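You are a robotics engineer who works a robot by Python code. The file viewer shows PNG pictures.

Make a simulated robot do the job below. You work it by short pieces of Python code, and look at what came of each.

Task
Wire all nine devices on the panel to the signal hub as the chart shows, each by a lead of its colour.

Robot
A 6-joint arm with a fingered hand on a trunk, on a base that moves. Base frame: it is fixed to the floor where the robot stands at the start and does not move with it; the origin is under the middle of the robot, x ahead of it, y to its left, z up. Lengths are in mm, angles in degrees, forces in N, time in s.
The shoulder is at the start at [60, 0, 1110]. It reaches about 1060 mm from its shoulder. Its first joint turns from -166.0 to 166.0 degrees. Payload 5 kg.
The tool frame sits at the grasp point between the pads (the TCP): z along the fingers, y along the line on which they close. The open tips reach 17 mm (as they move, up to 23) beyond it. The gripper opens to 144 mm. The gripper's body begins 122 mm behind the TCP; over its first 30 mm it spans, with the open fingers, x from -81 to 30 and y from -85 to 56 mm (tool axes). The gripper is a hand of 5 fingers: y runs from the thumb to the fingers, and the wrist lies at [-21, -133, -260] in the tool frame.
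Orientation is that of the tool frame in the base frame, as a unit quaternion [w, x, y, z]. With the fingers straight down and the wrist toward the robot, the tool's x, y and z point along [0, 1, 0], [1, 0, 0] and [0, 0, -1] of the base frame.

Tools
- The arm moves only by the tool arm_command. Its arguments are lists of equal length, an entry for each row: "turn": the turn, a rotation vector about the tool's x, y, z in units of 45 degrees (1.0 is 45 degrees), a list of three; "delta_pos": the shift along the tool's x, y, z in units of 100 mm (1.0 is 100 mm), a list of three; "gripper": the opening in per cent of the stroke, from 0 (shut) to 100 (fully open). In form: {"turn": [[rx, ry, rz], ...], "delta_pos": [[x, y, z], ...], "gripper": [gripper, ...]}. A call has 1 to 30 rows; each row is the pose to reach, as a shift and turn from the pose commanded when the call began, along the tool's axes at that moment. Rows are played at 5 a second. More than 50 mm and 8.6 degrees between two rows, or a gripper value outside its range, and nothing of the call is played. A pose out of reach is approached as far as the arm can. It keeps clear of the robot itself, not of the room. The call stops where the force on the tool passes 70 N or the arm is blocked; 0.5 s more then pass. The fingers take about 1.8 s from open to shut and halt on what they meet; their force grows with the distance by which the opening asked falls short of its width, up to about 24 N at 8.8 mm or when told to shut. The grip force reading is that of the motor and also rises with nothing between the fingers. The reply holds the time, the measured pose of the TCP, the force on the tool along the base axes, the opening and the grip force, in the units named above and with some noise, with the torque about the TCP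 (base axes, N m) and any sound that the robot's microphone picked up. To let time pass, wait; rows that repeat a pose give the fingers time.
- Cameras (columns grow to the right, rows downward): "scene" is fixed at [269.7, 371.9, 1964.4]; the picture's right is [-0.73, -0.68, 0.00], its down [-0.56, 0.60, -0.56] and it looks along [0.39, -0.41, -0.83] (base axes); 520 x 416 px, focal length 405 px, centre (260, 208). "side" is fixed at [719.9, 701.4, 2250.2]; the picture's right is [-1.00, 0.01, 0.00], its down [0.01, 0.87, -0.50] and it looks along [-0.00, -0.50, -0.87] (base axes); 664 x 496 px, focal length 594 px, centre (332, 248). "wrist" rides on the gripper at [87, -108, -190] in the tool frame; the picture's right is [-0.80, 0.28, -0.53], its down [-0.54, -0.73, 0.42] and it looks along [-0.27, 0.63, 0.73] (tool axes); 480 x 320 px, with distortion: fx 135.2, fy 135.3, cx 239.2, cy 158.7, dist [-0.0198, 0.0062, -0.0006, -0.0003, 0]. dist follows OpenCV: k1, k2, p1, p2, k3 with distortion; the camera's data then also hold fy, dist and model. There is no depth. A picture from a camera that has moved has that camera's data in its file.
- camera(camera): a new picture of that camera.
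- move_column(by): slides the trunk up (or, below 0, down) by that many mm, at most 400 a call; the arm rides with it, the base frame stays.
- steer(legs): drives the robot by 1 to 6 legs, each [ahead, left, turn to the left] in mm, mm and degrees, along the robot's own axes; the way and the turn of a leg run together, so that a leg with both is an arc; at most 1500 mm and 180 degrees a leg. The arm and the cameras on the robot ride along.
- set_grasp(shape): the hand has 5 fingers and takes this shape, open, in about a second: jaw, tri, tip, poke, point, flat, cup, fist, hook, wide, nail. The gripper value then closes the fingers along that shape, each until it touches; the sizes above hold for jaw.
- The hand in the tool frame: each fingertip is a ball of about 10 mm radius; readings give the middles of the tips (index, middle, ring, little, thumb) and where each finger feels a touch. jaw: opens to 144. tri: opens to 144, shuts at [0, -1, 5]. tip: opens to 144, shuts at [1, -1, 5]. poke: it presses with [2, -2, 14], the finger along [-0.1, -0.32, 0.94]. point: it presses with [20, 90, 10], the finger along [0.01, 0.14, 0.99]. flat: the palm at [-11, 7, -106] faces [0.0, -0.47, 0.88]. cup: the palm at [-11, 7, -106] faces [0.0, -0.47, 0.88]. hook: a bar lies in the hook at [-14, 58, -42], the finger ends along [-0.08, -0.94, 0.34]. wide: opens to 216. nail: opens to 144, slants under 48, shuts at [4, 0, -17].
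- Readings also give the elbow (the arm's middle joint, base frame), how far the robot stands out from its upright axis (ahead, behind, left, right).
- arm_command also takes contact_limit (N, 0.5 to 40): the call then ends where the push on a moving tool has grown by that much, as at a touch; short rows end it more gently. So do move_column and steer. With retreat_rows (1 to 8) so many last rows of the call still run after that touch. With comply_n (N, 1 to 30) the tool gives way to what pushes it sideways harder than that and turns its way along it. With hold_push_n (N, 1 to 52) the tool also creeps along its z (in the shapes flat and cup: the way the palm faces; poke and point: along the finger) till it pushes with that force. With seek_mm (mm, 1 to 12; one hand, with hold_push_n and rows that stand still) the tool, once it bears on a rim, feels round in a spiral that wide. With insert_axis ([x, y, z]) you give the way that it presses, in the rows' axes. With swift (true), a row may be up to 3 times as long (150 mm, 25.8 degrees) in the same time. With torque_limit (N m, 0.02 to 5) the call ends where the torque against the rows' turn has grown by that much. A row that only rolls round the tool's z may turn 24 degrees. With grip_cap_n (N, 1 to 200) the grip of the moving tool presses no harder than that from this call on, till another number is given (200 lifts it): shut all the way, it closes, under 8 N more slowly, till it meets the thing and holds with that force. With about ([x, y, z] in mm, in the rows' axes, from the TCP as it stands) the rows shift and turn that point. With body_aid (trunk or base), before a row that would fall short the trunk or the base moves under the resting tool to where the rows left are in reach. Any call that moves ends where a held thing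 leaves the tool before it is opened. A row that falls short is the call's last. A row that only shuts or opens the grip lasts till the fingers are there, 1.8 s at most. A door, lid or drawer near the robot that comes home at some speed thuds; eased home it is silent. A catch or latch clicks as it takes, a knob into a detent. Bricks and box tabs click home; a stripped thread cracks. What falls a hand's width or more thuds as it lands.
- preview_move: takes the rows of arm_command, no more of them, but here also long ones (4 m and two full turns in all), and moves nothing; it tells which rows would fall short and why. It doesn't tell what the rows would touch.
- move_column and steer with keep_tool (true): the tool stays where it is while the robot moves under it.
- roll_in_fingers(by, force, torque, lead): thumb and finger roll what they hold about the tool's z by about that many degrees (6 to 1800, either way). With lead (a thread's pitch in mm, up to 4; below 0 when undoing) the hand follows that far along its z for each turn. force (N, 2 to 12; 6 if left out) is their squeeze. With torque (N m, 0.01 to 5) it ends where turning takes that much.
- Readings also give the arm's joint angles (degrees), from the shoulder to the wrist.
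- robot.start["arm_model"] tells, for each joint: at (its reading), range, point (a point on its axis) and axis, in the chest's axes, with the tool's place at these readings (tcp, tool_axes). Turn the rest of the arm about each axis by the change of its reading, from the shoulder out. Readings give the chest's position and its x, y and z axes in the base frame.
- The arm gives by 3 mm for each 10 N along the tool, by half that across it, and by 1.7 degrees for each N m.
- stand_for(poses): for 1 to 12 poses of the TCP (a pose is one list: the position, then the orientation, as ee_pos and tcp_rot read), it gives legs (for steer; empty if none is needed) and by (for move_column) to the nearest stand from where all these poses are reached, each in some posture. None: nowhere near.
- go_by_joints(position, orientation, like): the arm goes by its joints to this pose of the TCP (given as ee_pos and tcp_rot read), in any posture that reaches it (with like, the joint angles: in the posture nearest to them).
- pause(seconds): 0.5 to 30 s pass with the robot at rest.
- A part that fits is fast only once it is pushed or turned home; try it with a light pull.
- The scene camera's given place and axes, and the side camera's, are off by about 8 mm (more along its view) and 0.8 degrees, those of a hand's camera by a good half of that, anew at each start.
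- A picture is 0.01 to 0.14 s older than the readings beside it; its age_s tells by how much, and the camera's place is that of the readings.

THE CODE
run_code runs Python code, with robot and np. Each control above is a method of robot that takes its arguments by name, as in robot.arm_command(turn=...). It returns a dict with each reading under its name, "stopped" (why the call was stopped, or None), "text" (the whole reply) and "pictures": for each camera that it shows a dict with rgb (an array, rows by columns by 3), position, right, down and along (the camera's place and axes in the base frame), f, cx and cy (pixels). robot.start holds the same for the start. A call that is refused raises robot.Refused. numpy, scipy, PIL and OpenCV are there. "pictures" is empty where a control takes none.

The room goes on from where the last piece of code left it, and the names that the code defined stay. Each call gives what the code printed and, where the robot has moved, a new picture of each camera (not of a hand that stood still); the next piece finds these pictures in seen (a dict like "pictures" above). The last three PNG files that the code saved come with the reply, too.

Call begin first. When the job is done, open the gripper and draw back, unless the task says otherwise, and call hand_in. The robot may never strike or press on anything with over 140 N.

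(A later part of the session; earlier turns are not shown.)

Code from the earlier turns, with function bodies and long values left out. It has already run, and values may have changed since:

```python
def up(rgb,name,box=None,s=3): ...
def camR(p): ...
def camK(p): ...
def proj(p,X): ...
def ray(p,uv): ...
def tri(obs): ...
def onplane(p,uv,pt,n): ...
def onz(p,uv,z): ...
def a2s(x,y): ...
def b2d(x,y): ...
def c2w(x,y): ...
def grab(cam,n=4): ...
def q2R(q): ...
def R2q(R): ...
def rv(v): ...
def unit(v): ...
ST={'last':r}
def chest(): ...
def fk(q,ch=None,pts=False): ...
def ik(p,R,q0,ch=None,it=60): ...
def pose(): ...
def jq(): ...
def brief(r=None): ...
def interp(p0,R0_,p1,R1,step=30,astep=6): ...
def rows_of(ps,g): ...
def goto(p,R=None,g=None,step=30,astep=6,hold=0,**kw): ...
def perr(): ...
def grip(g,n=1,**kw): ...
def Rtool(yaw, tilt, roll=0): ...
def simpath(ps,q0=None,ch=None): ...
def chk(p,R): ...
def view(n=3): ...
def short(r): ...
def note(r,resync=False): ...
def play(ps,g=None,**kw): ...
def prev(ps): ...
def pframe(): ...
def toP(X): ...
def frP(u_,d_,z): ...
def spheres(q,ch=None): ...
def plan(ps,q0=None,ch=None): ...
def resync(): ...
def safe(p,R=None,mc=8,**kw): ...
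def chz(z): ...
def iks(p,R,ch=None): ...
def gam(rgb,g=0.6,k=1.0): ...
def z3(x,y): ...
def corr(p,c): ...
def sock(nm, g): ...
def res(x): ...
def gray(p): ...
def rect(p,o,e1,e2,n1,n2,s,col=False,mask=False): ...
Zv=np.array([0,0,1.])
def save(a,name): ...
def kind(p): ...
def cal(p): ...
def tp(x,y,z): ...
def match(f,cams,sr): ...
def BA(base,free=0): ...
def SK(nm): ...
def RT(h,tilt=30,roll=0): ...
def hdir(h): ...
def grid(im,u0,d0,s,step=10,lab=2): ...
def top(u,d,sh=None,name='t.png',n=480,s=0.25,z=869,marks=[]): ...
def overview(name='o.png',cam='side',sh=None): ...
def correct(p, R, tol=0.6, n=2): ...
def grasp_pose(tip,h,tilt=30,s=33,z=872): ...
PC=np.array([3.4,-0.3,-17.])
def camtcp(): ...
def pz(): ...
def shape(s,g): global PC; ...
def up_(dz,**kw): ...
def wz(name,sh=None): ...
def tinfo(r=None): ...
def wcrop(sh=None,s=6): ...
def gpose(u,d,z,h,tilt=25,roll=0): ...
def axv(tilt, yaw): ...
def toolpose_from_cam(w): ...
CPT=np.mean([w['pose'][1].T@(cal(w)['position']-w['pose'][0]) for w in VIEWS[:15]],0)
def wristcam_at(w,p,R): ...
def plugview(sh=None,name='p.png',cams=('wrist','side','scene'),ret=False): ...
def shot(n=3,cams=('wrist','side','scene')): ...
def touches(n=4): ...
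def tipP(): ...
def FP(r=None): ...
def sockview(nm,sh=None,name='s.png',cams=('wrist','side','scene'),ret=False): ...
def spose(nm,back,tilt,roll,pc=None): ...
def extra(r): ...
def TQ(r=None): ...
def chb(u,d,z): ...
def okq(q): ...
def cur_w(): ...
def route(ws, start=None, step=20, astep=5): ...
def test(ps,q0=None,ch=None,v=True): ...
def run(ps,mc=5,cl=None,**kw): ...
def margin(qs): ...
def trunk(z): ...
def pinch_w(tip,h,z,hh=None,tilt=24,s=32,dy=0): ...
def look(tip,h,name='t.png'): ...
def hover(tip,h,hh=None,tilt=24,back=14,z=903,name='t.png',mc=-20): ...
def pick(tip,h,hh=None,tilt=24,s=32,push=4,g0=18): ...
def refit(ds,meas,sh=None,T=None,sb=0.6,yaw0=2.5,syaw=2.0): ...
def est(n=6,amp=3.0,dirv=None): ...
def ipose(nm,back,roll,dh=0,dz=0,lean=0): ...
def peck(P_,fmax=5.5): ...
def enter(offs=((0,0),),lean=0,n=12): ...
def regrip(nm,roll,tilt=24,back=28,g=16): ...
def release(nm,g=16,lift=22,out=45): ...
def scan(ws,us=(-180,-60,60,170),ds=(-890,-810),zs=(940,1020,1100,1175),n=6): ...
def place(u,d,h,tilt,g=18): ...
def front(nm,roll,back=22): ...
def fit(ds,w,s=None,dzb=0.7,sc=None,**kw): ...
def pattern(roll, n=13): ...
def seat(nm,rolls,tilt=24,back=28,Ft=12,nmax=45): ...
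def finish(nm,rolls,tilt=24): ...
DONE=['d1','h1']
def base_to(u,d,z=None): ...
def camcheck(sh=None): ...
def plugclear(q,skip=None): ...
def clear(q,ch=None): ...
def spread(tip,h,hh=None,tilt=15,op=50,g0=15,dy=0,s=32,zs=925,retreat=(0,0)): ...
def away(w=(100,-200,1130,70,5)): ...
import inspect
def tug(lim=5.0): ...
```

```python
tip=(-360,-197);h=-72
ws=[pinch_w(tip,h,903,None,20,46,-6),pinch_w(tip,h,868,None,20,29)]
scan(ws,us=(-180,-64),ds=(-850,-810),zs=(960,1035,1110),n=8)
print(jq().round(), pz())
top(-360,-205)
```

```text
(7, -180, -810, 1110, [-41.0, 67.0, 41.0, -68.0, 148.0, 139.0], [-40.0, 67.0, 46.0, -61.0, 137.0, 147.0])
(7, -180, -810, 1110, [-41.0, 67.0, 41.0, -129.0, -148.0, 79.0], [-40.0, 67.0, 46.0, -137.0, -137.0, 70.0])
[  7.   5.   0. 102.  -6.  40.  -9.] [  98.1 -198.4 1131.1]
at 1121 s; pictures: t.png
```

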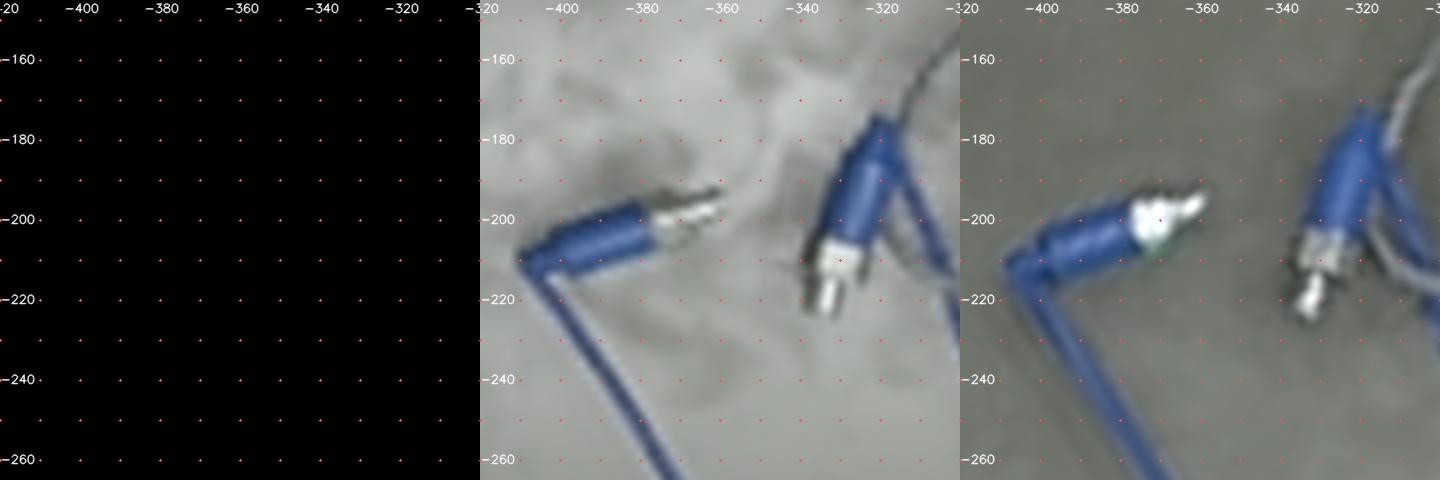

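```python
tip=(-359,-195);h=-71
for tl in (0,10,20,28):
    print('tilt',tl)
    ws=[pinch_w(tip,h,900,None,tl,36,-4),pinch_w(tip,h,868,None,tl,29)]
    scan(ws,us=(-180,-64),ds=(-810,),zs=(960,1035,1110,1175),n=3)
print(robot.start['arm_model'])
```

```text
tilt 0
(25, -180, -810, 1175, [-34.0, 66.0, 49.0, -42.0, 127.0, 139.0], [-34.0, 68.0, 50.0, -40.0, 122.0, 141.0])
(25, -180, -810, 1175, [-34.0, 66.0, 49.0, -132.0, -127.0, 49.0], [-34.0, 68.0, 50.0, -135.0, -122.0, 46.0])
(19, -180, -810, 1110, [-34.0, 61.0, 49.0, -48.0, 136.0, 134.0], [-34.0, 62.0, 52.0, -44.0, 130.0, 137.0])
tilt 10
(20, -180, -810, 1175, [-38.0, 68.0, 47.0, -136.0, -130.0, 59.0], [-37.0, 70.0, 48.0, -140.0, -125.0, 55.0])
(18, -180, -810, 1175, [-38.0, 68.0, 47.0, -50.0, 130.0, 145.0], [-37.0, 70.0, 48.0, -47.0, 125.0, 148.0])
(16, -180, -810, 1110, [-38.0, 63.0, 47.0, -56.0, 139.0, 138.0], [-37.0, 64.0, 50.0, -52.0, 132.0, 143.0])
tilt 20
(17, -180, -810, 1175, [-41.0, 71.0, 43.0, -139.0, -135.0, 69.0], [-40.0, 73.0, 44.0, -143.0, -130.0, 65.0])
(14, -180, -810, 1175, [-41.0, 71.0, 43.0, -60.0, 135.0, 148.0], [-40.0, 73.0, 44.0, -56.0, 130.0, 152.0])
(11, -180, -810, 1110, [-41.0, 66.0, 44.0, -66.0, 144.0, 141.0], [-40.0, 67.0, 46.0, -61.0, 136.0, 146.0])
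tilt 28
(13, -180, -810, 1175, [-43.0, 75.0, 38.0, -69.0, 142.0, 148.0], [-42.0, 77.0, 39.0, -65.0, 136.0, 152.0])
(13, -180, -810, 1175, [-43.0, 75.0, 38.0, -139.0, -142.0, 79.0], [-42.0, 77.0, 39.0, -143.0, -136.0, 75.0])
(4, -180, -810, 1110, [-43.0, 69.0, 40.0, -77.0, 151.0, 140.0], [-42.0, 70.0, 43.0, -70.0, 142.0, 147.0])
{'at': [66.35, -6.11, 0.0, 99.33, 9.63, 87.27, -98.13], 'range': [[-164.0, 164.0], [-84.0, 118.0], [0.0, 0.0], [2.0, 147.0], [-164.0, 164.0], [-164.0, 164.0], [-172.0, 172.0]], 'point': [[59.9, 0.4, -171.4], [59.9, 0.5, 0.3], [55.3, 10.9, 105.8], [60.3, -0.5, 356.1], [113.8, -122.6, 387.9], [225.5, -377.7, 372.4], [267.6, -377.8, 316.5]], 'axis': [[0.0001, -0.0004, -1.0], [0.916, 0.4011, -0.0001], [0.0, 0.0, 0.0], [0.916, 0.4011, -0.0001], [0.4005, -0.9146, -0.0557], [0.9856, -0.1224, 0.1167], [0.602, -0.0004, -0.7985]], 'slides': [False, False, False, False, False, False, False], 'tcp': [358.9, -356.6, 112.2], 'tool_axes': [[0.0, 1.0, -0.0005], [1.0, 0.0, 0.0002], [0.0002, -0.0005, -1.0]]}
at 1121 s; pictures: none, as the robot has not moved
```

```python
run(route([(-50,-230,1080,10,20)],ST['cmd'],step=25,astep=6))
base_to(-180,-812,1175)
w=pinch_w(tip,h,903,None,20,42,-6)
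ps=route([(-300,-220,1000,-35,20),(w[0],w[1],960,h,20),w],ST['cmd'],step=20,astep=5)
qs,ok,c=test(ps)
if ok and min(c.values())>-20:
    run(ps,mc=-20);est(3);look(tip,h);brief()
```

```text
base [-173.6 -813.2    0. ] 0.2  {}
err 0.0 step 8 {'table': 40, 'dev': 89, 'hub': 216, 'chart': 113, 'wall': 541, 'back': 207, 'plugs': 88, 'fence': 214} 
   min [-42.   4.  40. -71.  52. 120.] max [-14.  72. 126. -61. 146. 146.] end [-41.  72.  40. -61. 138. 146.]
t 1137.2 p [633.3, 346.9, 886.3] F [0.5, 0.3, -0.1] w 23.9 gf 0.0 q [-41.0, 71.9, 0.0, 40.4, -61.2, 137.9, 146.0]  {'mean force': [0.0, 0.23, 0.59]}
at 1137 s; pictures: scene, wrist, side, t.png
```

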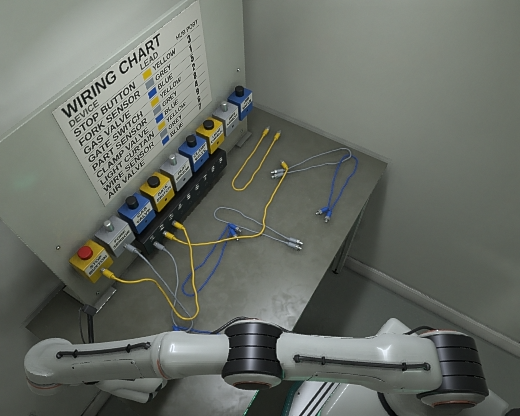

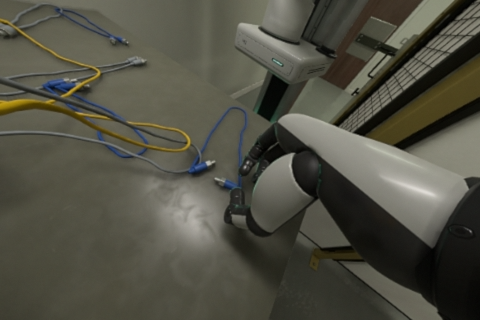

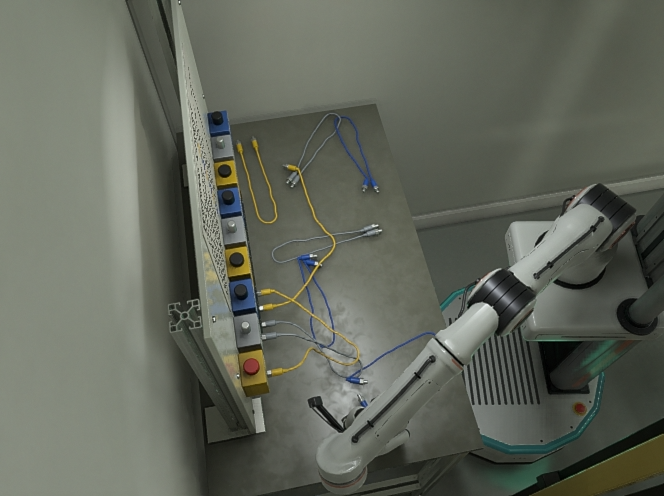

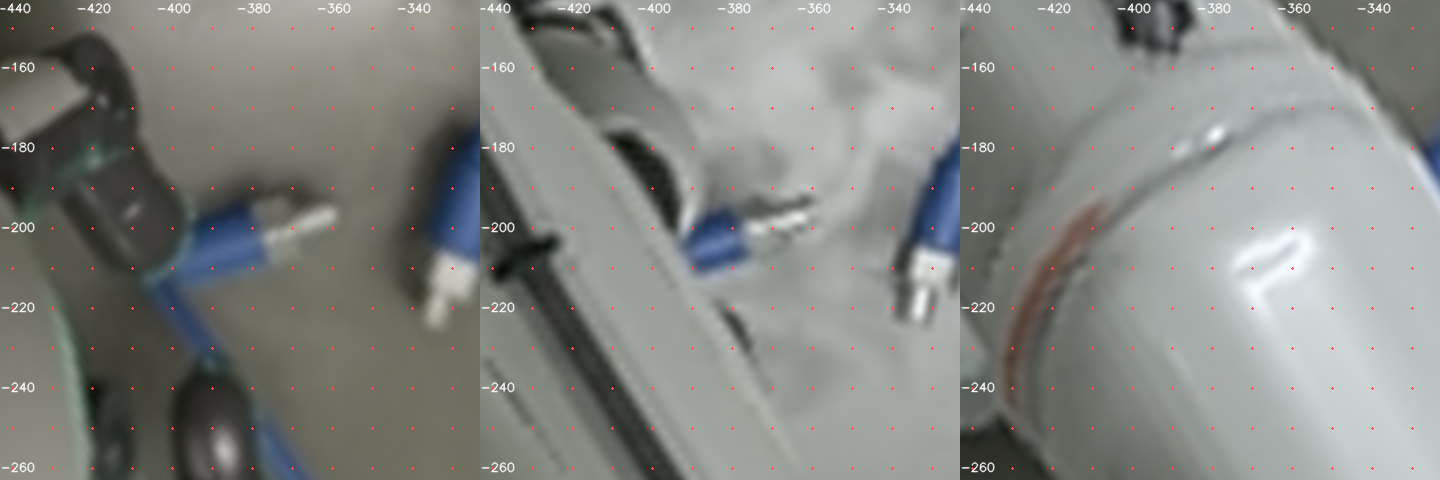

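```python
ok=pick((-359.5,-195.5),-70,tilt=20,s=29)
print(ok)
if ok:
    r=grip(0,3,grip_cap_n=16);tinfo();up_(25,step=6,hold=1);sh=shot(4);plugview()
```

```text
down [None, None, None, None, [-3.7, -16.0, -6.0]] [-387.  -204.9  873. ]
w 9.8 gf 7.8 tips [5.3, 12.8, -16.5] [3.1, -17.4, -18.9] touch [4.5, 6.4, -15.2] [1.0, -10.7, -14.0] [] F [0.9, -0.03, 4.12] 
w 5.9 gf 10.5 tips [5.4, 12.1, -15.6] [4.7, -16.3, -17.7] touch [4.8, 5.3, -13.4] [3.8, -8.4, -14.9] [] F [-0.12, -0.2, -0.2] 
True
w 6.0 gf 7.6 tips [4.8, 13.1, -14.1] [4.1, -15.9, -18.3] touch [4.8, 4.8, -13.3] [2.9, -7.6, -15.0] [] F [-0.18, 0.0, -0.34]
at 1154 s; pictures: scene, wrist, side, p.png
```

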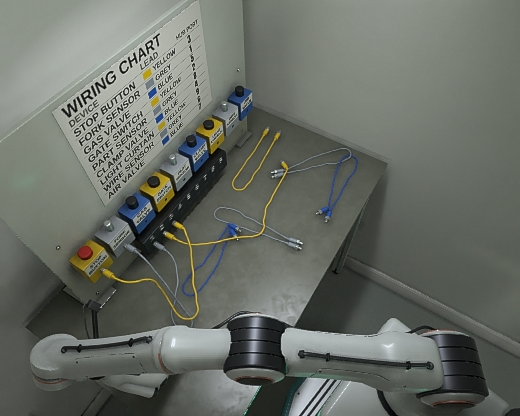

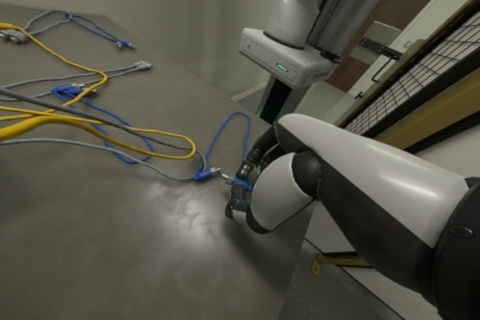

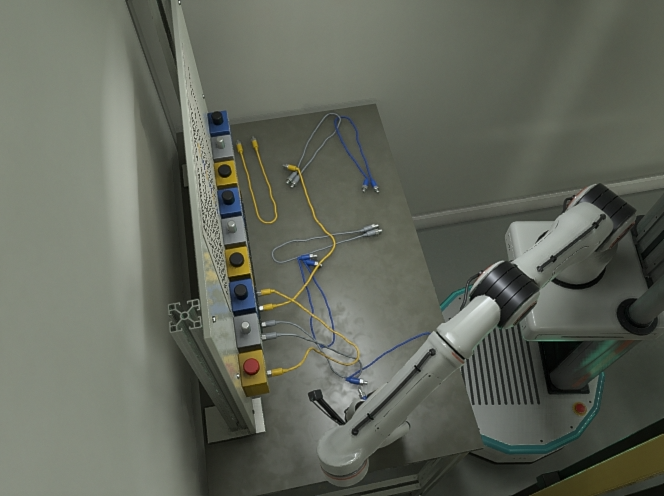

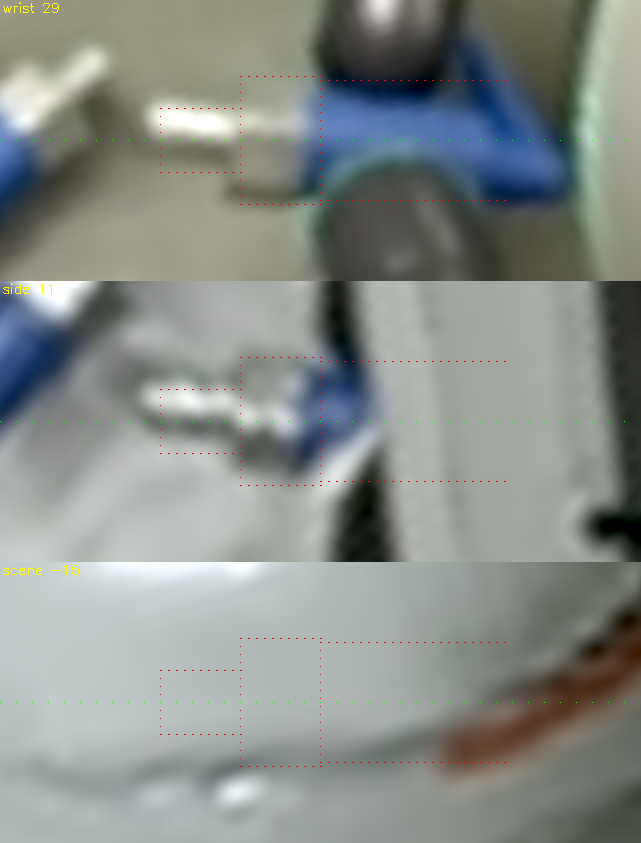

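```python
ps=route([(-385,-215,960,-65,20),(-300,-280,975,-45,20),(-100,-290,975,-40,20),(250,-290,975,-45,20),(440,-305,960,-50,20)],ST['cmd'],step=14,astep=4)
qs,ok,c=test(ps)
if ok and min(c.values())>5:
    run(ps);tinfo();sh=shot();overview()
```

```text
err 0.0 step 6 {'table': 59, 'dev': 91, 'hub': 249, 'chart': 118, 'wall': 62, 'back': 217, 'plugs': 93, 'fence': 209} 
   min [-42.  23.  48. -71.  63. 117.] max [ 32.  66. 117. -55. 134. 152.] end [ 32.  49.  76. -68.  64. 117.]
w 5.9 gf 8.0 tips [5.0, 12.4, -16.5] [4.1, -15.9, -18.3] touch [4.5, 5.0, -12.9] [2.7, -7.8, -15.4] [] F [-0.2, 0.8, -0.1]
at 1170 s; pictures: scene, wrist, side, o.png
```

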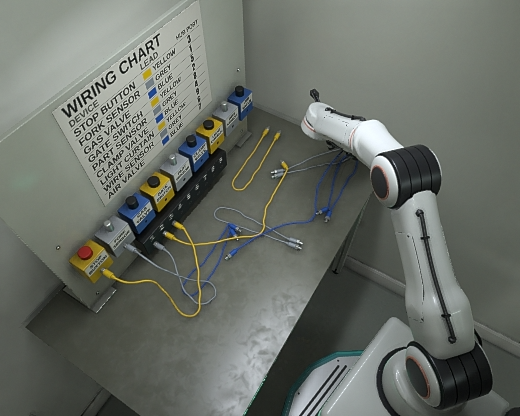

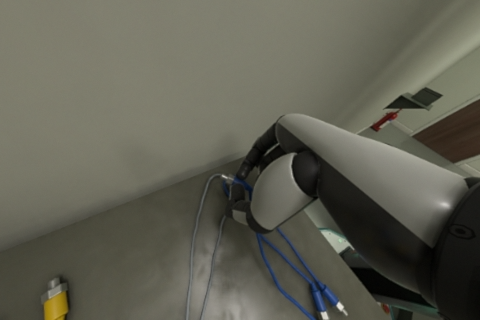

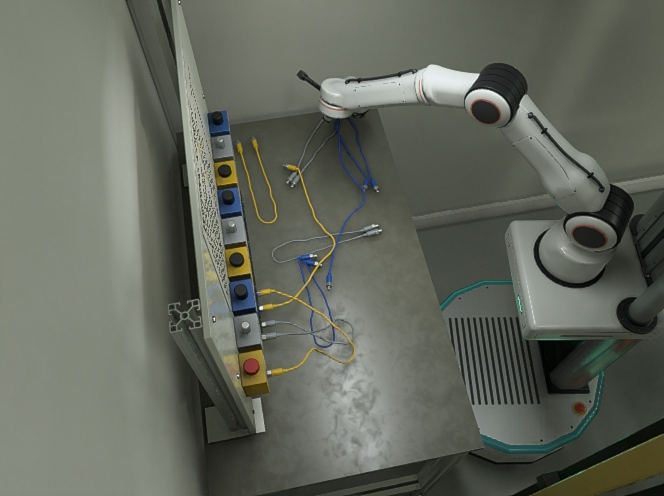

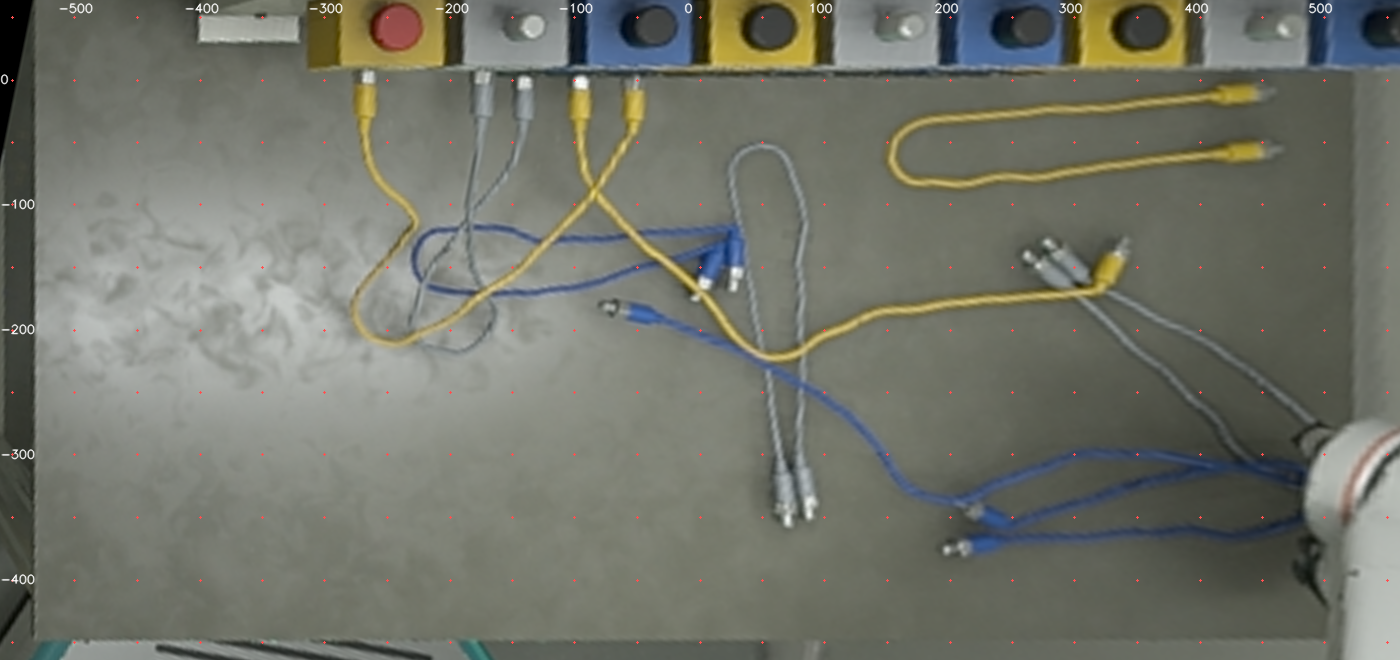

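```python
ps=route([(300,-280,1020,-35,20),(100,-240,1070,-15,20,10),(-100,-170,1065,0,20,22),(-160,-95,1050,0,20,25)],ST['cmd'],step=14,astep=4)
qs,ok,c=test(ps)
for rl in (20,30,40):
    p,R=ipose('d3',-5,rl);q,e=ik(p,R,qs[-1]);print(rl,q.round(),e,{k:round(v) for k,v in clear(q).items()})
if ok and min(c.values())>5:
    run(ps);tinfo();front('d3',25)
```

```text
err 0.0 step 3 {'table': 102, 'dev': 86, 'hub': 106, 'chart': 105, 'wall': 73, 'back': 208, 'plugs': 62, 'fence': 378} 
   min [-13.  10.  79. -70.  49. 100.] max [ 31.  46. 115. -34.  63. 121.] end [-13.  24.  97. -34.  53. 101.]
20 [-15.  37.   0.  77. -42.  66. 100.] 0.0004680723653716668 {'table': 170, 'dev': 13, 'hub': 60, 'chart': 26, 'wall': 623, 'back': 129, 'plugs': 35, 'fence': 366}
30 [-11.  36.   0.  77. -28.  63.  92.] 0.00046783579572221164 {'table': 162, 'dev': 13, 'hub': 53, 'chart': 26, 'wall': 610, 'back': 129, 'plugs': 43, 'fence': 383}
40 [ -7.  37.   0.  77. -15.  62.  83.] 0.007323631468621386 {'table': 155, 'dev': 13, 'hub': 47, 'chart': 26, 'wall': 599, 'back': 129, 'plugs': 50, 'fence': 393}
w 5.4 gf 7.2 tips [5.0, 12.4, -16.5] [2.4, -15.8, -18.1] touch [4.2, 4.9, -12.8] [3.0, -7.9, -13.8] [] F [-0.3, 0.4, -0.6] 
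touch [[1.5, 4.9, -11.3], [2.2, -8.3, -11.7]] w 5.4
t 1190.3 p [827.9, 147.5, 1029.1] F [0.2, -0.1, 0.3] w 5.4 gf 7.3 q [-13.1, 31.9, 0.0, 84.6, -34.5, 60.4, 98.6]  {'mean force': [0.17, 0.07, -0.28], 'touch': [[1.5, 5.4, -11.8], None, None, None, [2.4, -8.4, -11.7]]}
at 1191 s; pictures: scene, wrist, side, p.png
```

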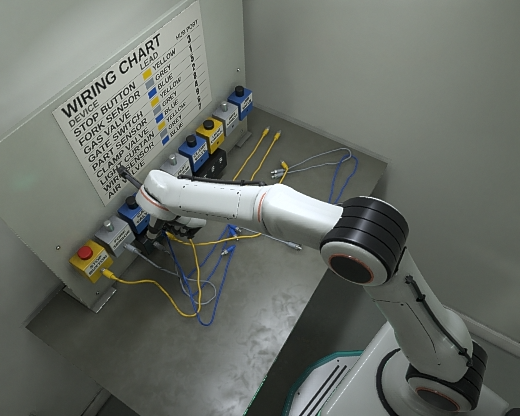

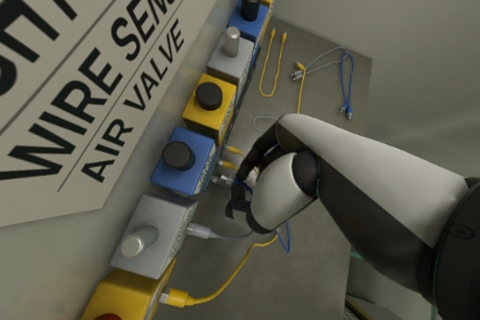

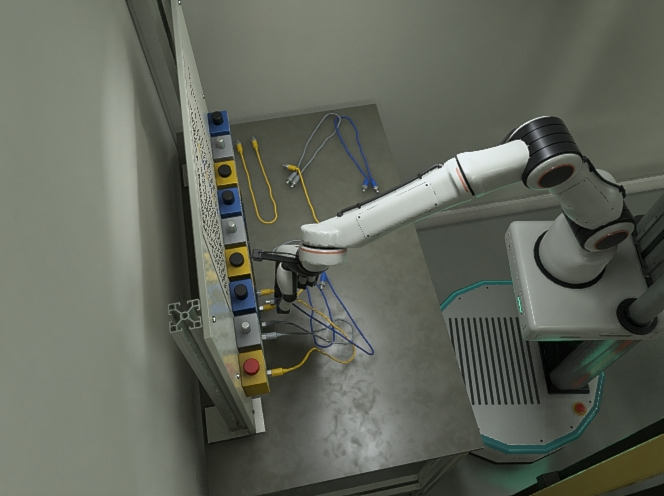

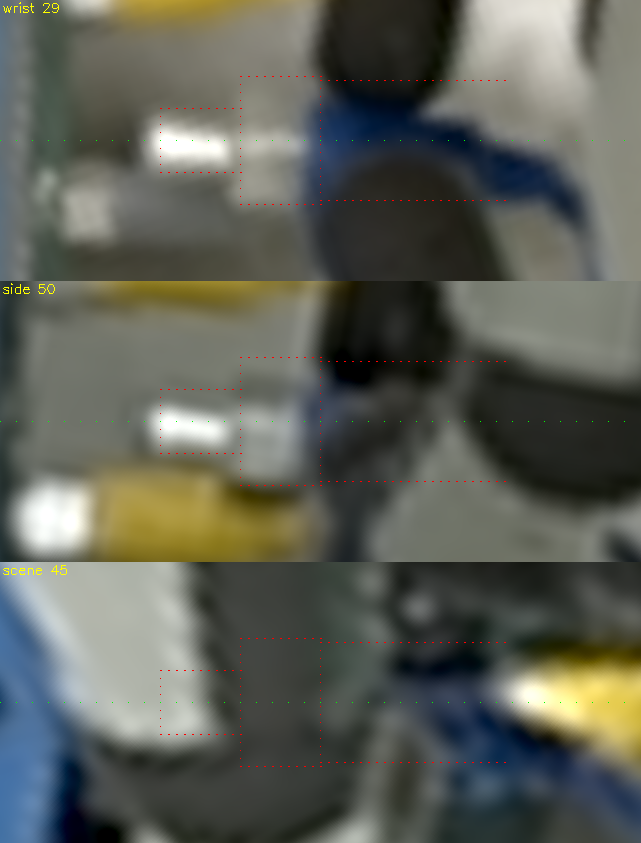

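```python
fit(-1.5,[(3,-0.5),(14,-1.3),(19,-1.8),(42,-3.8)],[(3,-0.6),(14,-1.8)],yaw0=2,syaw=2.5)
hit=enter(pattern(25),lean=0)
```

```text
dy,dz [0.1 0.5] bias [-0.   0.1] tip [31.7 -2.8 -4.1] tilt 11.5 yaw 1.7
cam at 5 deep [-178.2   21.6 1256.1] {'table': 170, 'dev': 12, 'hub': 59, 'chart': 4, 'wall': 612, 'back': 107, 'plugs': 43, 'fence': 376} 0.0
est [ 0.9  0.3 -0. ]
(0.0, 0.0) k 3.0 span 3.0 [-0.2 -0.1 -0.   1.9  2.6  4.1  4.2  7.2] [ 0.9 -7.2  1.1] 4.9
(-0.1, 1.4) k 7.2 span 5.4 [-0.   0.4 -0.2  0.2  0.8  0.8  1.4  2.4  2.9  3.9  4.   3.9  4.9  5.5  6.5] [-0.6 -6.5  0.1] 4.9
hit True [-162.2    6.6 1046.2]
w 4.9 gf 16.6 tips [4.4, 11.5, -16.0] [2.9, -15.8, -18.3] touch [1.8, 4.2, -10.4] [3.4, -8.3, -8.3] [] F [-6.54, -0.61, 0.08]
at 1221 s; pictures: scene, wrist, side, s.png
```

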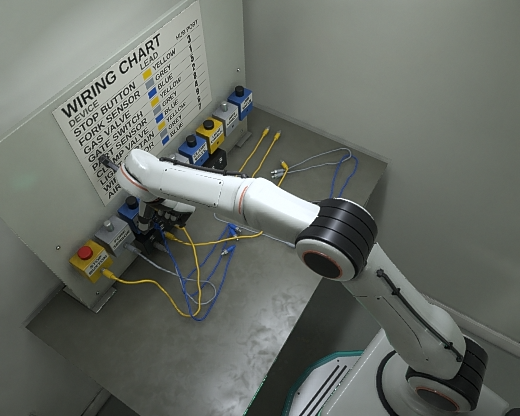

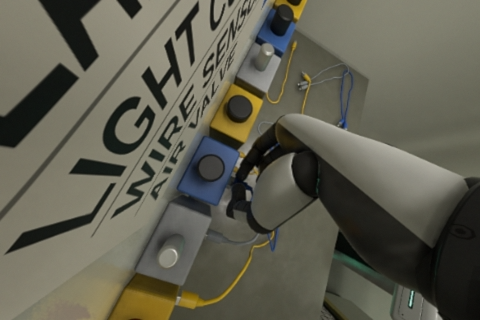

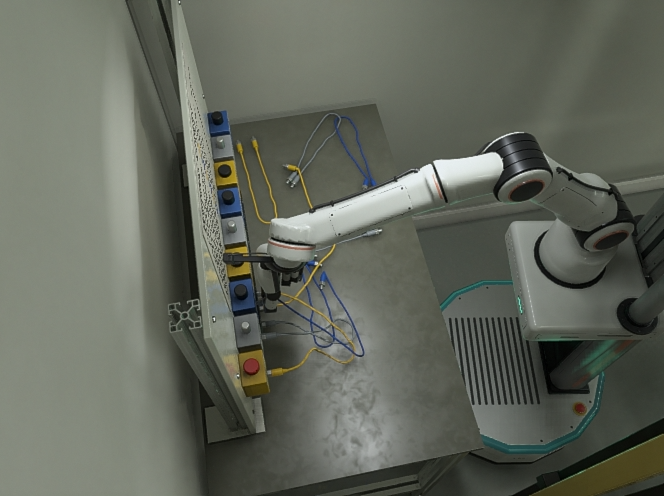

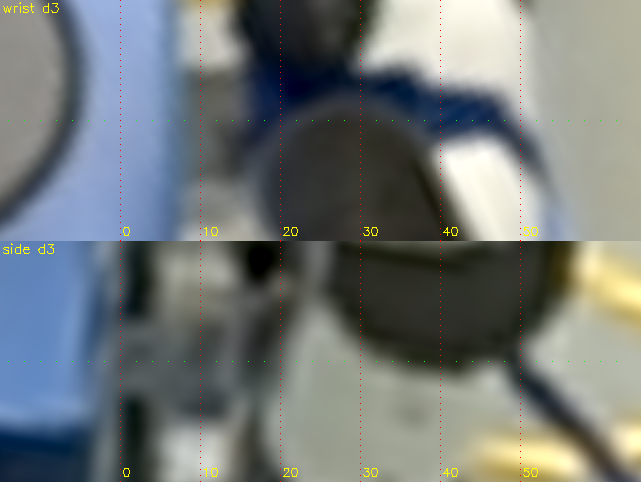

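```python
if finish('d3',[22,32,42]): away()
```

```text
pre [-0.2  0.2  0.1] None w 7.9 gf 24.3 tips [4.5, 13.1, -16.1] [4.4, -15.6, -18.4] touch [4.5, 6.5, -16.8] [4.2, -8.1, -17.5] [] F [-0.2, -0.18, 0.08] 
22:1.3/2 22:2.6/7 22:3.9/8 32:4.9/10 42:5.4/9 32:6.0/10 22:6.5/11 32:6.9/7 42:8.1/7 SNAP 32:9.4/10 22:9.8/10
o [-0.1  9.8  0.1] F [ -2.6 -10.2   1.4] w 8.7
tug held 5.4 N at 6.2 mm, push again -8.3 {}
DONE ['d1', 'h1', 'd2', 'h2', 'h3', 'd3']
at 1258 s; pictures: scene, wrist, side, s.png, o.png
```

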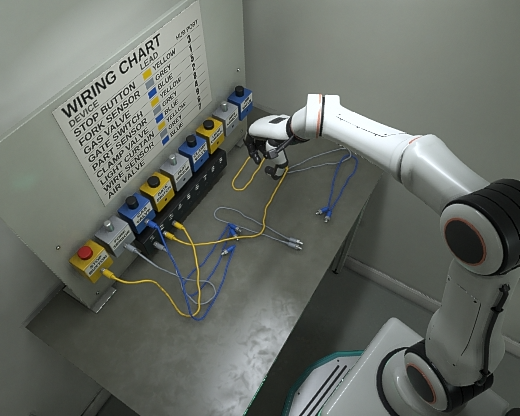

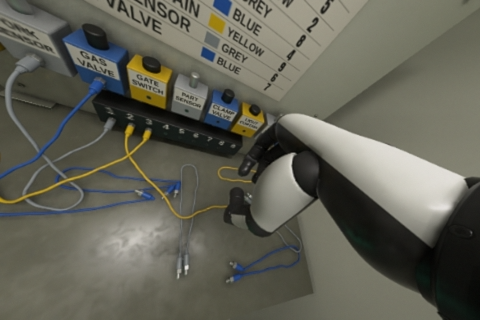

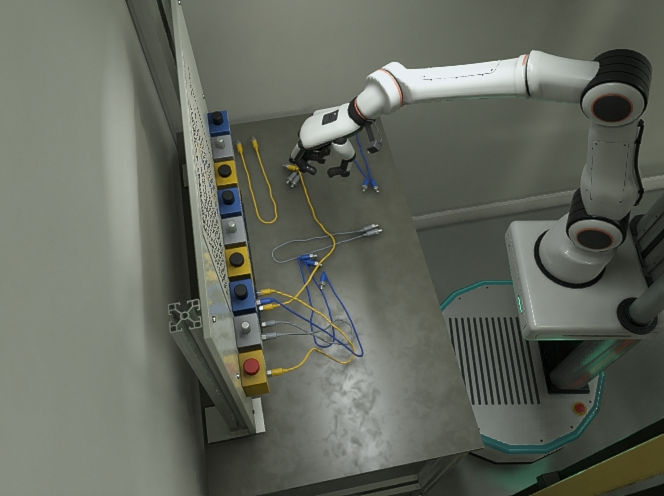

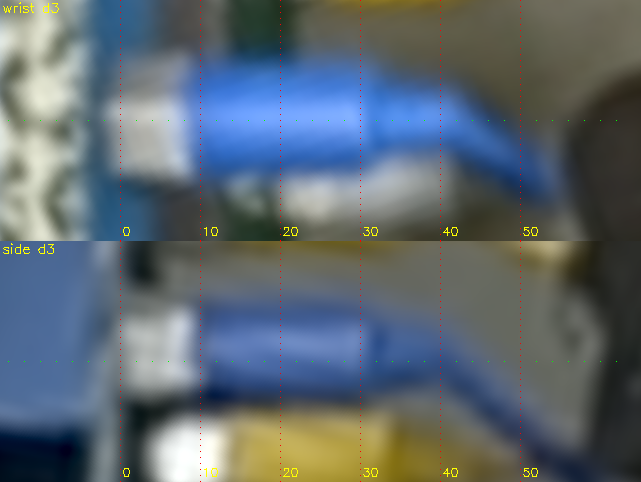

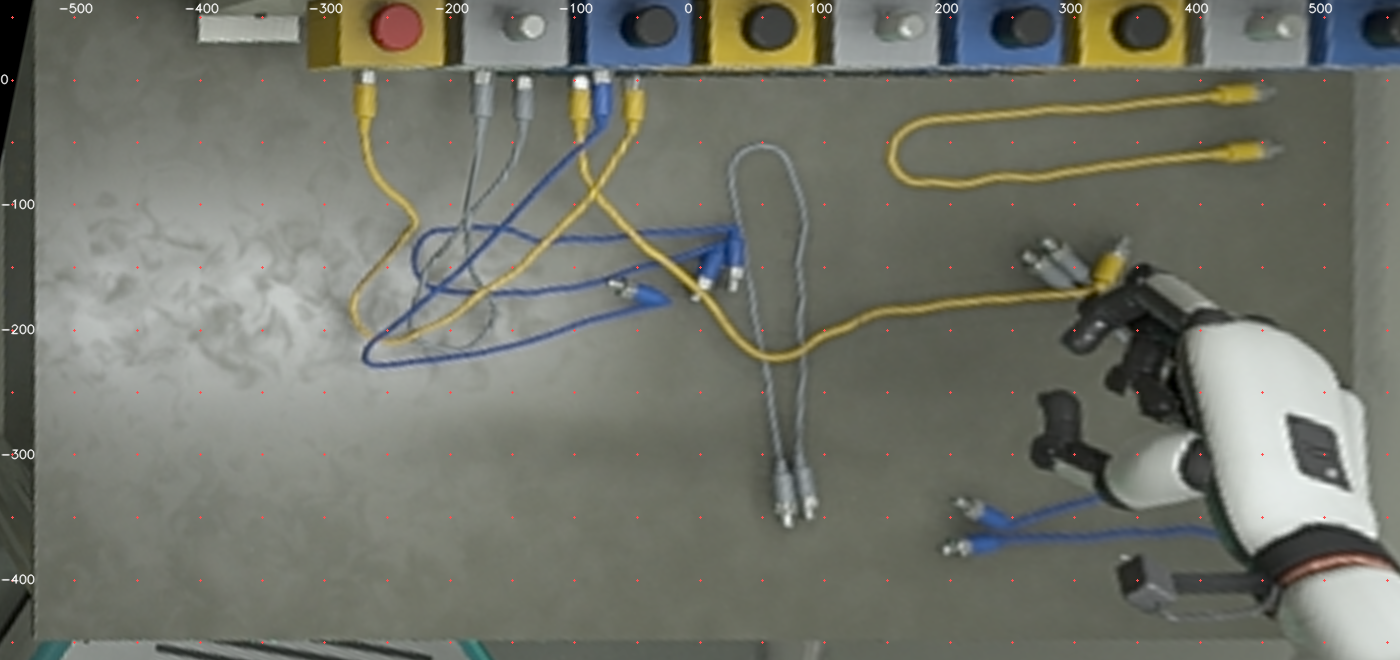

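```python
import linecache
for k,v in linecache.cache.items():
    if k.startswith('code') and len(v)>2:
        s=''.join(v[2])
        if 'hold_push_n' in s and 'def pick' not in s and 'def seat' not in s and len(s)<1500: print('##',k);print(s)
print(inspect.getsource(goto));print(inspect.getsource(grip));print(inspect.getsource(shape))
top(-40,-170,n=640)
```

```text
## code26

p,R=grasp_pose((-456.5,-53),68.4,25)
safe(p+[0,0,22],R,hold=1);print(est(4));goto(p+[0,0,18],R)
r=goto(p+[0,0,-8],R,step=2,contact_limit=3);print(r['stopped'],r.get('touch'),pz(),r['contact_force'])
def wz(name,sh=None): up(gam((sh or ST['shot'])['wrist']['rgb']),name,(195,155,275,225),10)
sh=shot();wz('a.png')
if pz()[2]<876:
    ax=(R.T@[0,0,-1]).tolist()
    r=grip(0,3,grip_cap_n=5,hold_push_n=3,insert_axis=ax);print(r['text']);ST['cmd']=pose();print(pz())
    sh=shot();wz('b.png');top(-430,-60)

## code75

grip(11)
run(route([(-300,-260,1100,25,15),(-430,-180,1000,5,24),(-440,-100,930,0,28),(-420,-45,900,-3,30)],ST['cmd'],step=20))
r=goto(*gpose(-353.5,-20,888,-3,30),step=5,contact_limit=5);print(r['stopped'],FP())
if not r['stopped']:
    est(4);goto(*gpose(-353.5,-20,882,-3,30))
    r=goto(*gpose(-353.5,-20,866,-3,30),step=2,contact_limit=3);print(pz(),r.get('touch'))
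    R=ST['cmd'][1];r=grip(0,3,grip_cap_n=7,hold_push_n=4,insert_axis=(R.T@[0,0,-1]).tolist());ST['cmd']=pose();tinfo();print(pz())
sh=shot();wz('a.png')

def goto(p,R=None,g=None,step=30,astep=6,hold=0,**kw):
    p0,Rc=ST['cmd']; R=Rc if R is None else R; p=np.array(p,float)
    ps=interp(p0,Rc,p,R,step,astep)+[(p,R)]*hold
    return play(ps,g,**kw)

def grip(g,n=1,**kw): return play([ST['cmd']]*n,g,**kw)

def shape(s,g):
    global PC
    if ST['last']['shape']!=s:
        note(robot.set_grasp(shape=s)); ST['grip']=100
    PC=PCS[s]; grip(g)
at 1258 s; pictures: t.png
```

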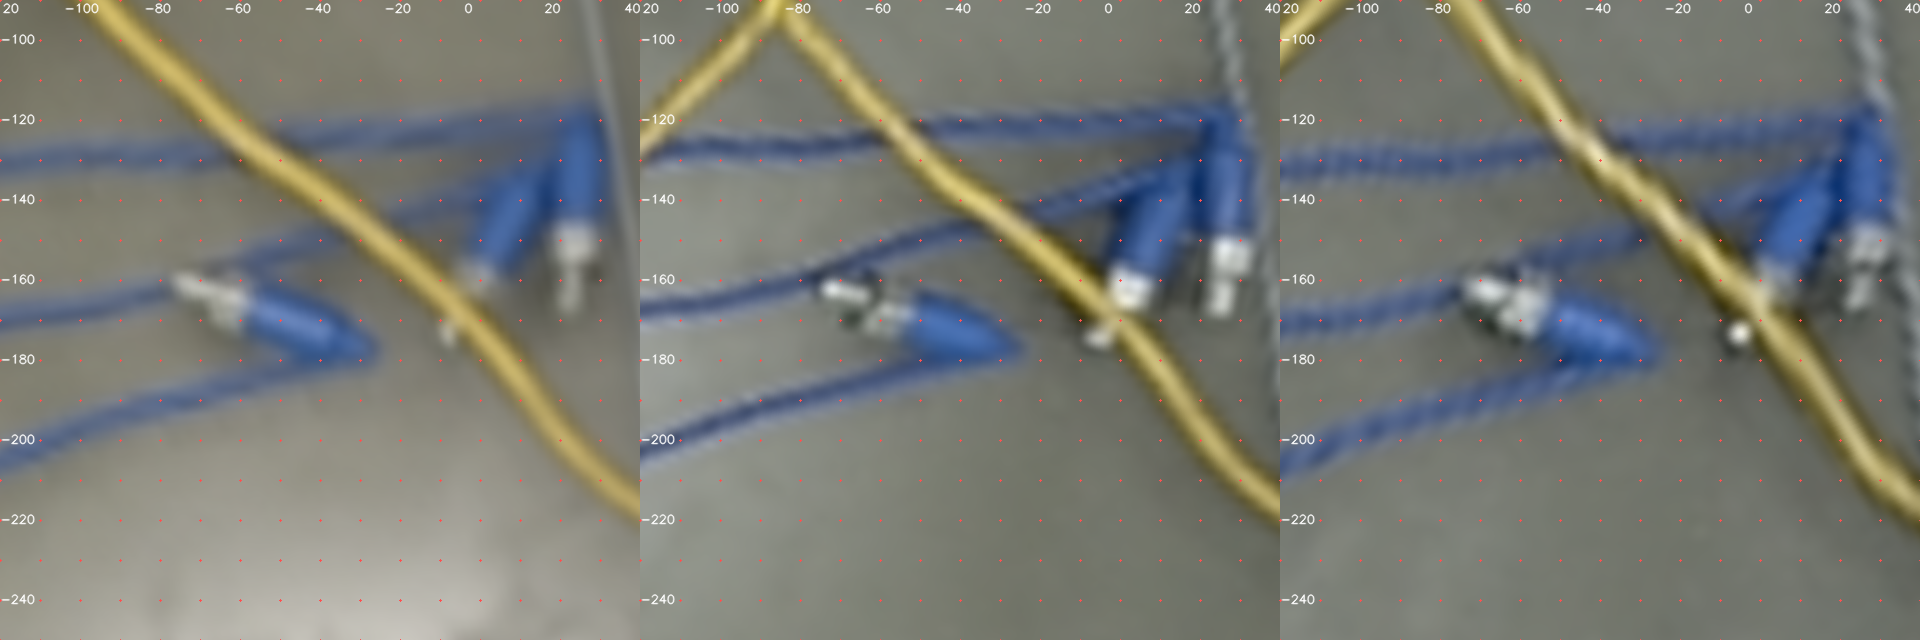

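```python
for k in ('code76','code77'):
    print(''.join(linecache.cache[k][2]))
scan([(-110,-201,890,103,15),(-110,-201,868,103,15),(-100,-380,868,103,15)],us=(-180,-64,60),ds=(-850,-810),zs=(1035,1110,1175),n=6)
scan([(-110,-201,890,-77,15),(-110,-201,868,-77,15),(-100,-380,868,-77,15)],us=(-180,-64,60),ds=(-850,-810),zs=(1035,1110,1175),n=6)
print(jq().round())
```

```text
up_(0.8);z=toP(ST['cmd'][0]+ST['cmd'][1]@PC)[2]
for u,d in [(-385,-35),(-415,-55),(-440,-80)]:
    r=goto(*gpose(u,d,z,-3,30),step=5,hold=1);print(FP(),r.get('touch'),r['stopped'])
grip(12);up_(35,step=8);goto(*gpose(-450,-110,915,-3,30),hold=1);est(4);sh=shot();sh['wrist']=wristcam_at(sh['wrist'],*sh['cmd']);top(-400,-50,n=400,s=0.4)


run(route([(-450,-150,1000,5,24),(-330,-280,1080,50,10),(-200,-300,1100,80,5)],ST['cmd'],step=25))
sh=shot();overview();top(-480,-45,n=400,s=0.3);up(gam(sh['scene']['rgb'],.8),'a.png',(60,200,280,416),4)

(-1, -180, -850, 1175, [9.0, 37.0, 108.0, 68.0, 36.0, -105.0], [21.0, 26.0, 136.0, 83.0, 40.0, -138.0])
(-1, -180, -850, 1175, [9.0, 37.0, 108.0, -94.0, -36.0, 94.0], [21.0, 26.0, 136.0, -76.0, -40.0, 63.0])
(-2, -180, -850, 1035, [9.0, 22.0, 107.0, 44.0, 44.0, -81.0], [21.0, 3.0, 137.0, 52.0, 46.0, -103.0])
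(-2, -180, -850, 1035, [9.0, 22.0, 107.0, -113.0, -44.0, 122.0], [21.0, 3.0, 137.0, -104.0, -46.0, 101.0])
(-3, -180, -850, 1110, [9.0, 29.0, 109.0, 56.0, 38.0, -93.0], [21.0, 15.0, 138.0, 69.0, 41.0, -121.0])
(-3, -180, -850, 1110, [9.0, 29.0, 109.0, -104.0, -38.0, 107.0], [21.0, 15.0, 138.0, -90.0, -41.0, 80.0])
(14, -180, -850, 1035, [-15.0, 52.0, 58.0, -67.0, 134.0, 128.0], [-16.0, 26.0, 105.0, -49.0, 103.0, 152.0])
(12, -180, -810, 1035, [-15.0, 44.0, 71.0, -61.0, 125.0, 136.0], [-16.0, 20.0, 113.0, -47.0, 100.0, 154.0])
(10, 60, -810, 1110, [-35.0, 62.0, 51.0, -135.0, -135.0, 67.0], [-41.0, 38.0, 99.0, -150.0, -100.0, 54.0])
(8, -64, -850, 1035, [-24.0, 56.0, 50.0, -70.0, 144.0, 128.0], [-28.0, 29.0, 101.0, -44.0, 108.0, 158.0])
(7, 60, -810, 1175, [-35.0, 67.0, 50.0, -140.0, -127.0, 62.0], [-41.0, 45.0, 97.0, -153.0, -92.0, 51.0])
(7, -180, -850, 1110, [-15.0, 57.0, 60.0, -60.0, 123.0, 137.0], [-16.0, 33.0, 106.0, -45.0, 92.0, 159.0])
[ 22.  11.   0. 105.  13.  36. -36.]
at 1258 s; pictures: none, as the robot has not moved
```

```python
def eyelet(u,d,h,tilt=15,g=11,plough=False):
    grip(0 if plough else g)
    safe(*gpose(u,d,888,h,tilt),step=10,hold=1,mc=-25);est(3);goto(*gpose(u,d,882,h,tilt))
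    r=goto(*gpose(u,d,864,h,tilt),step=2,contact_limit=3);print('down',pz(),r.get('touch'))
    if pz()[2]>874.5: print('TOO HIGH');return False
    R=ST['cmd'][1];r=grip(0,3,grip_cap_n=7,hold_push_n=3.5,insert_axis=(R.T@[0,0,-1]).tolist());ST['cmd']=pose();tinfo();print(pz())
    up_(0.8,hold=1);ST['ez']=toP(ST['cmd'][0]+ST['cmd'][1]@PC)[2];ST['et']=tilt;print('F',FP())
    return True
def slide(pts,fmax=6,seg=4,op=True):
    # pts: (u,d,h)
    ps=route([(u,d,ST['ez'],h,ST['et']) for u,d,h in pts],ST['cmd'],step=7,astep=2.5)
    qs,ok,c=test(ps,v=False)
    if not ok or min(v for k,v in c.items() if k!='table')<3: test(ps);raise RuntimeError('plan')
    dz=0;L=[]
    for i in range(0,len(ps),seg):
        r=play([(p+Zv*dz,R) for p,R in ps[i:i+seg]]);f=FP();L.append(np.round(f,1).tolist())
        if r['stopped'] or short(r) or np.hypot(f[0],f[1])>fmax: print('STOP',r['stopped'],f);break
        if f[2]>2.0: dz+=0.4
        elif f[2]<0.4 and dz>-1.2: dz-=0.2
    print(L,'dz',dz,pz())
    if op: grip(12);up_(35,step=8)
ws=[(-110,-201,920,95,15),(-110,-201,868,95,15),(-170,-290,868,70,15),(-300,-415,868,45,15)]
scan(ws,us=(-174,-64),ds=(-900,-813),zs=(960,1035,1110,1175),n=8)
```

```text
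(3, -64, -900, 1175, [-6.0, 34.0, 107.0, -92.0, -21.0, 105.0], [-57.0, 29.0, 130.0, 110.0, -44.0, 2.0])
(-4, -174, -900, 960, [6.0, 18.0, 96.0, 27.0, 47.0, -54.0], [-43.0, -11.0, 139.0, -66.0, 50.0, 106.0])
(-7, -174, -900, 1175, [6.0, 36.0, 103.0, -100.0, -30.0, 107.0], [-43.0, 24.0, 142.0, 87.0, -39.0, 11.0])
(-9, -64, -813, 1175, [-5.0, 25.0, 124.0, -71.0, -22.0, 82.0], [-67.0, 25.0, 139.0, 114.0, -47.0, 11.0])
(-14, -64, -813, 1035, [-5.0, 8.0, 121.0, 46.0, 27.0, -56.0], [-67.0, 1.0, 140.0, 140.0, -58.0, -16.0])
(-14, -64, -813, 1035, [-5.0, 8.0, 121.0, -121.0, -27.0, 137.0], [-67.0, 1.0, 140.0, -71.0, 58.0, 133.0])
at 1258 s; pictures: none, as the robot has not moved
```

```python
ws=[(-115,-185,930,5,15),(-115,-185,868,5,15),(-150,-270,868,-20,15),(-300,-412,868,-42,15)]
o=scan(ws,us=(-174,-64),ds=(-900,-813),zs=(960,1035,1110,1175),n=5)
run(route([(-60,-230,1050,10,15)],ST['cmd'],step=25,astep=6))
base_to(-140,-890,1110)
ps=route([(-115,-190,960,5,15),(-115,-185,905,5,15)],ST['cmd'],step=20);test(ps+route(ws))
grip(0);run(ps);est(3)
sh=shot();sh['wrist']=wristcam_at(sh['wrist'],*sh['cmd']);top(-110,-185)
```

```text
(29, -64, -900, 960, [-29.0, 26.0, 84.0, -66.0, 85.0, 98.0], [-52.0, 32.0, 84.0, -60.0, 125.0, 137.0])
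(28, -174, -900, 960, [-18.0, 22.0, 90.0, -64.0, 75.0, 96.0], [-44.0, 22.0, 99.0, -59.0, 114.0, 138.0])
(21, -174, -813, 960, [-20.0, 9.0, 108.0, -65.0, 72.0, 101.0], [-49.0, 12.0, 113.0, -54.0, 111.0, 145.0])
(20, -64, -900, 1035, [-29.0, 30.0, 89.0, -66.0, 76.0, 108.0], [-52.0, 37.0, 87.0, -53.0, 113.0, 146.0])
(19, -64, -813, 960, [-32.0, 13.0, 102.0, -66.0, 82.0, 105.0], [-58.0, 23.0, 98.0, -53.0, 120.0, 147.0])
base [-145.3 -890.     0. ] 0.1  {}
err 0.0 step 4 {'table': 5, 'dev': 141, 'hub': 161, 'chart': 188, 'wall': 543, 'back': 291, 'plugs': 91, 'fence': 155} 
   min [-47.  15.  99. -71.  57. 103.] max [-17.  37. 106. -48.  94. 155.] end [-47.  36. 101. -48.  94. 155.]
at 1272 s; pictures: scene, wrist, side, t.png
```

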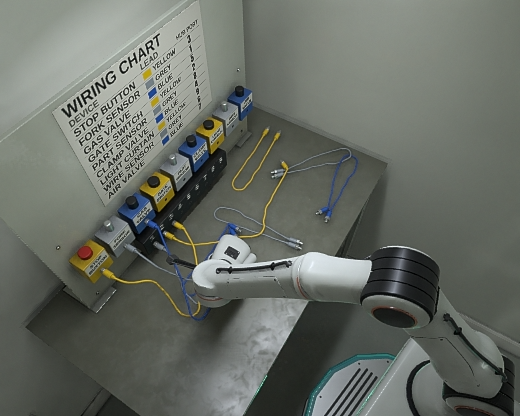

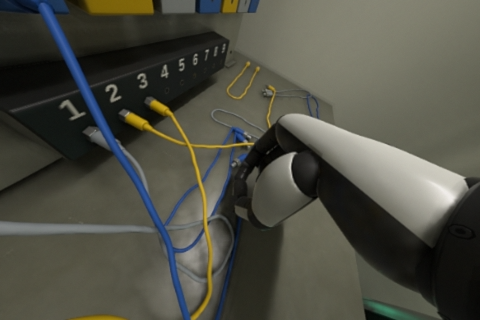

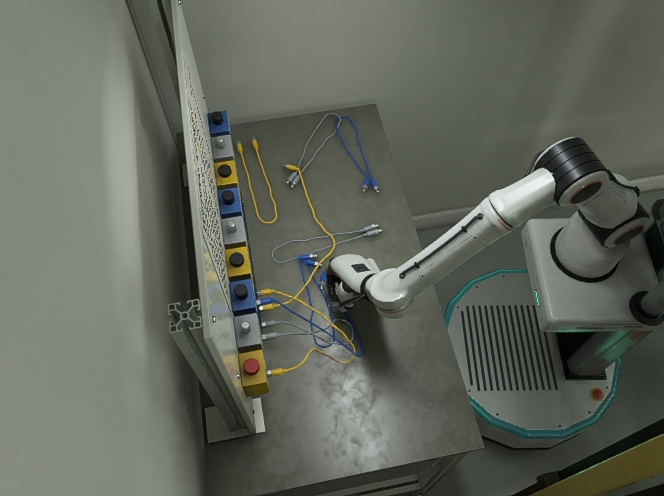

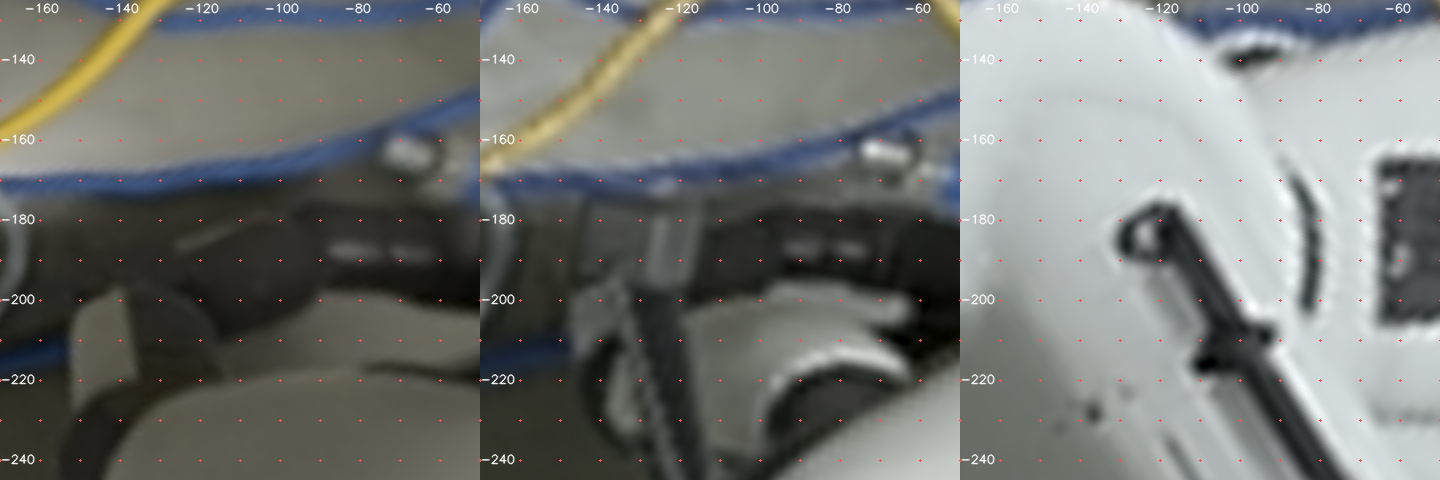

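```python
trunk(1035)
if eyelet(-115,-185,5,plough=True):
    slide([(-125,-230,-5),(-150,-275,-20)],op=False)
    sh=shot();overview()
```

```text
down [-114.7 -184.6  870.2] None
w 0.2 gf 7.2 tips [6.0, 5.6, -15.9] [2.9, -8.7, -18.5] touch None None [] F [-0.39, -0.39, 3.31] 
[-114.6 -184.2  870.2]
F [ 0.7 -1.2  1.6]
[[1.6, 0.2, 2.6], [0.9, 0.9, 2.6], [-0.2, 0.9, 2.1], [-0.2, 0.9, 3.3]] dz 1.6 [-150.  -277.3  869.6]
at 1287 s; pictures: scene, wrist, side, o.png
```

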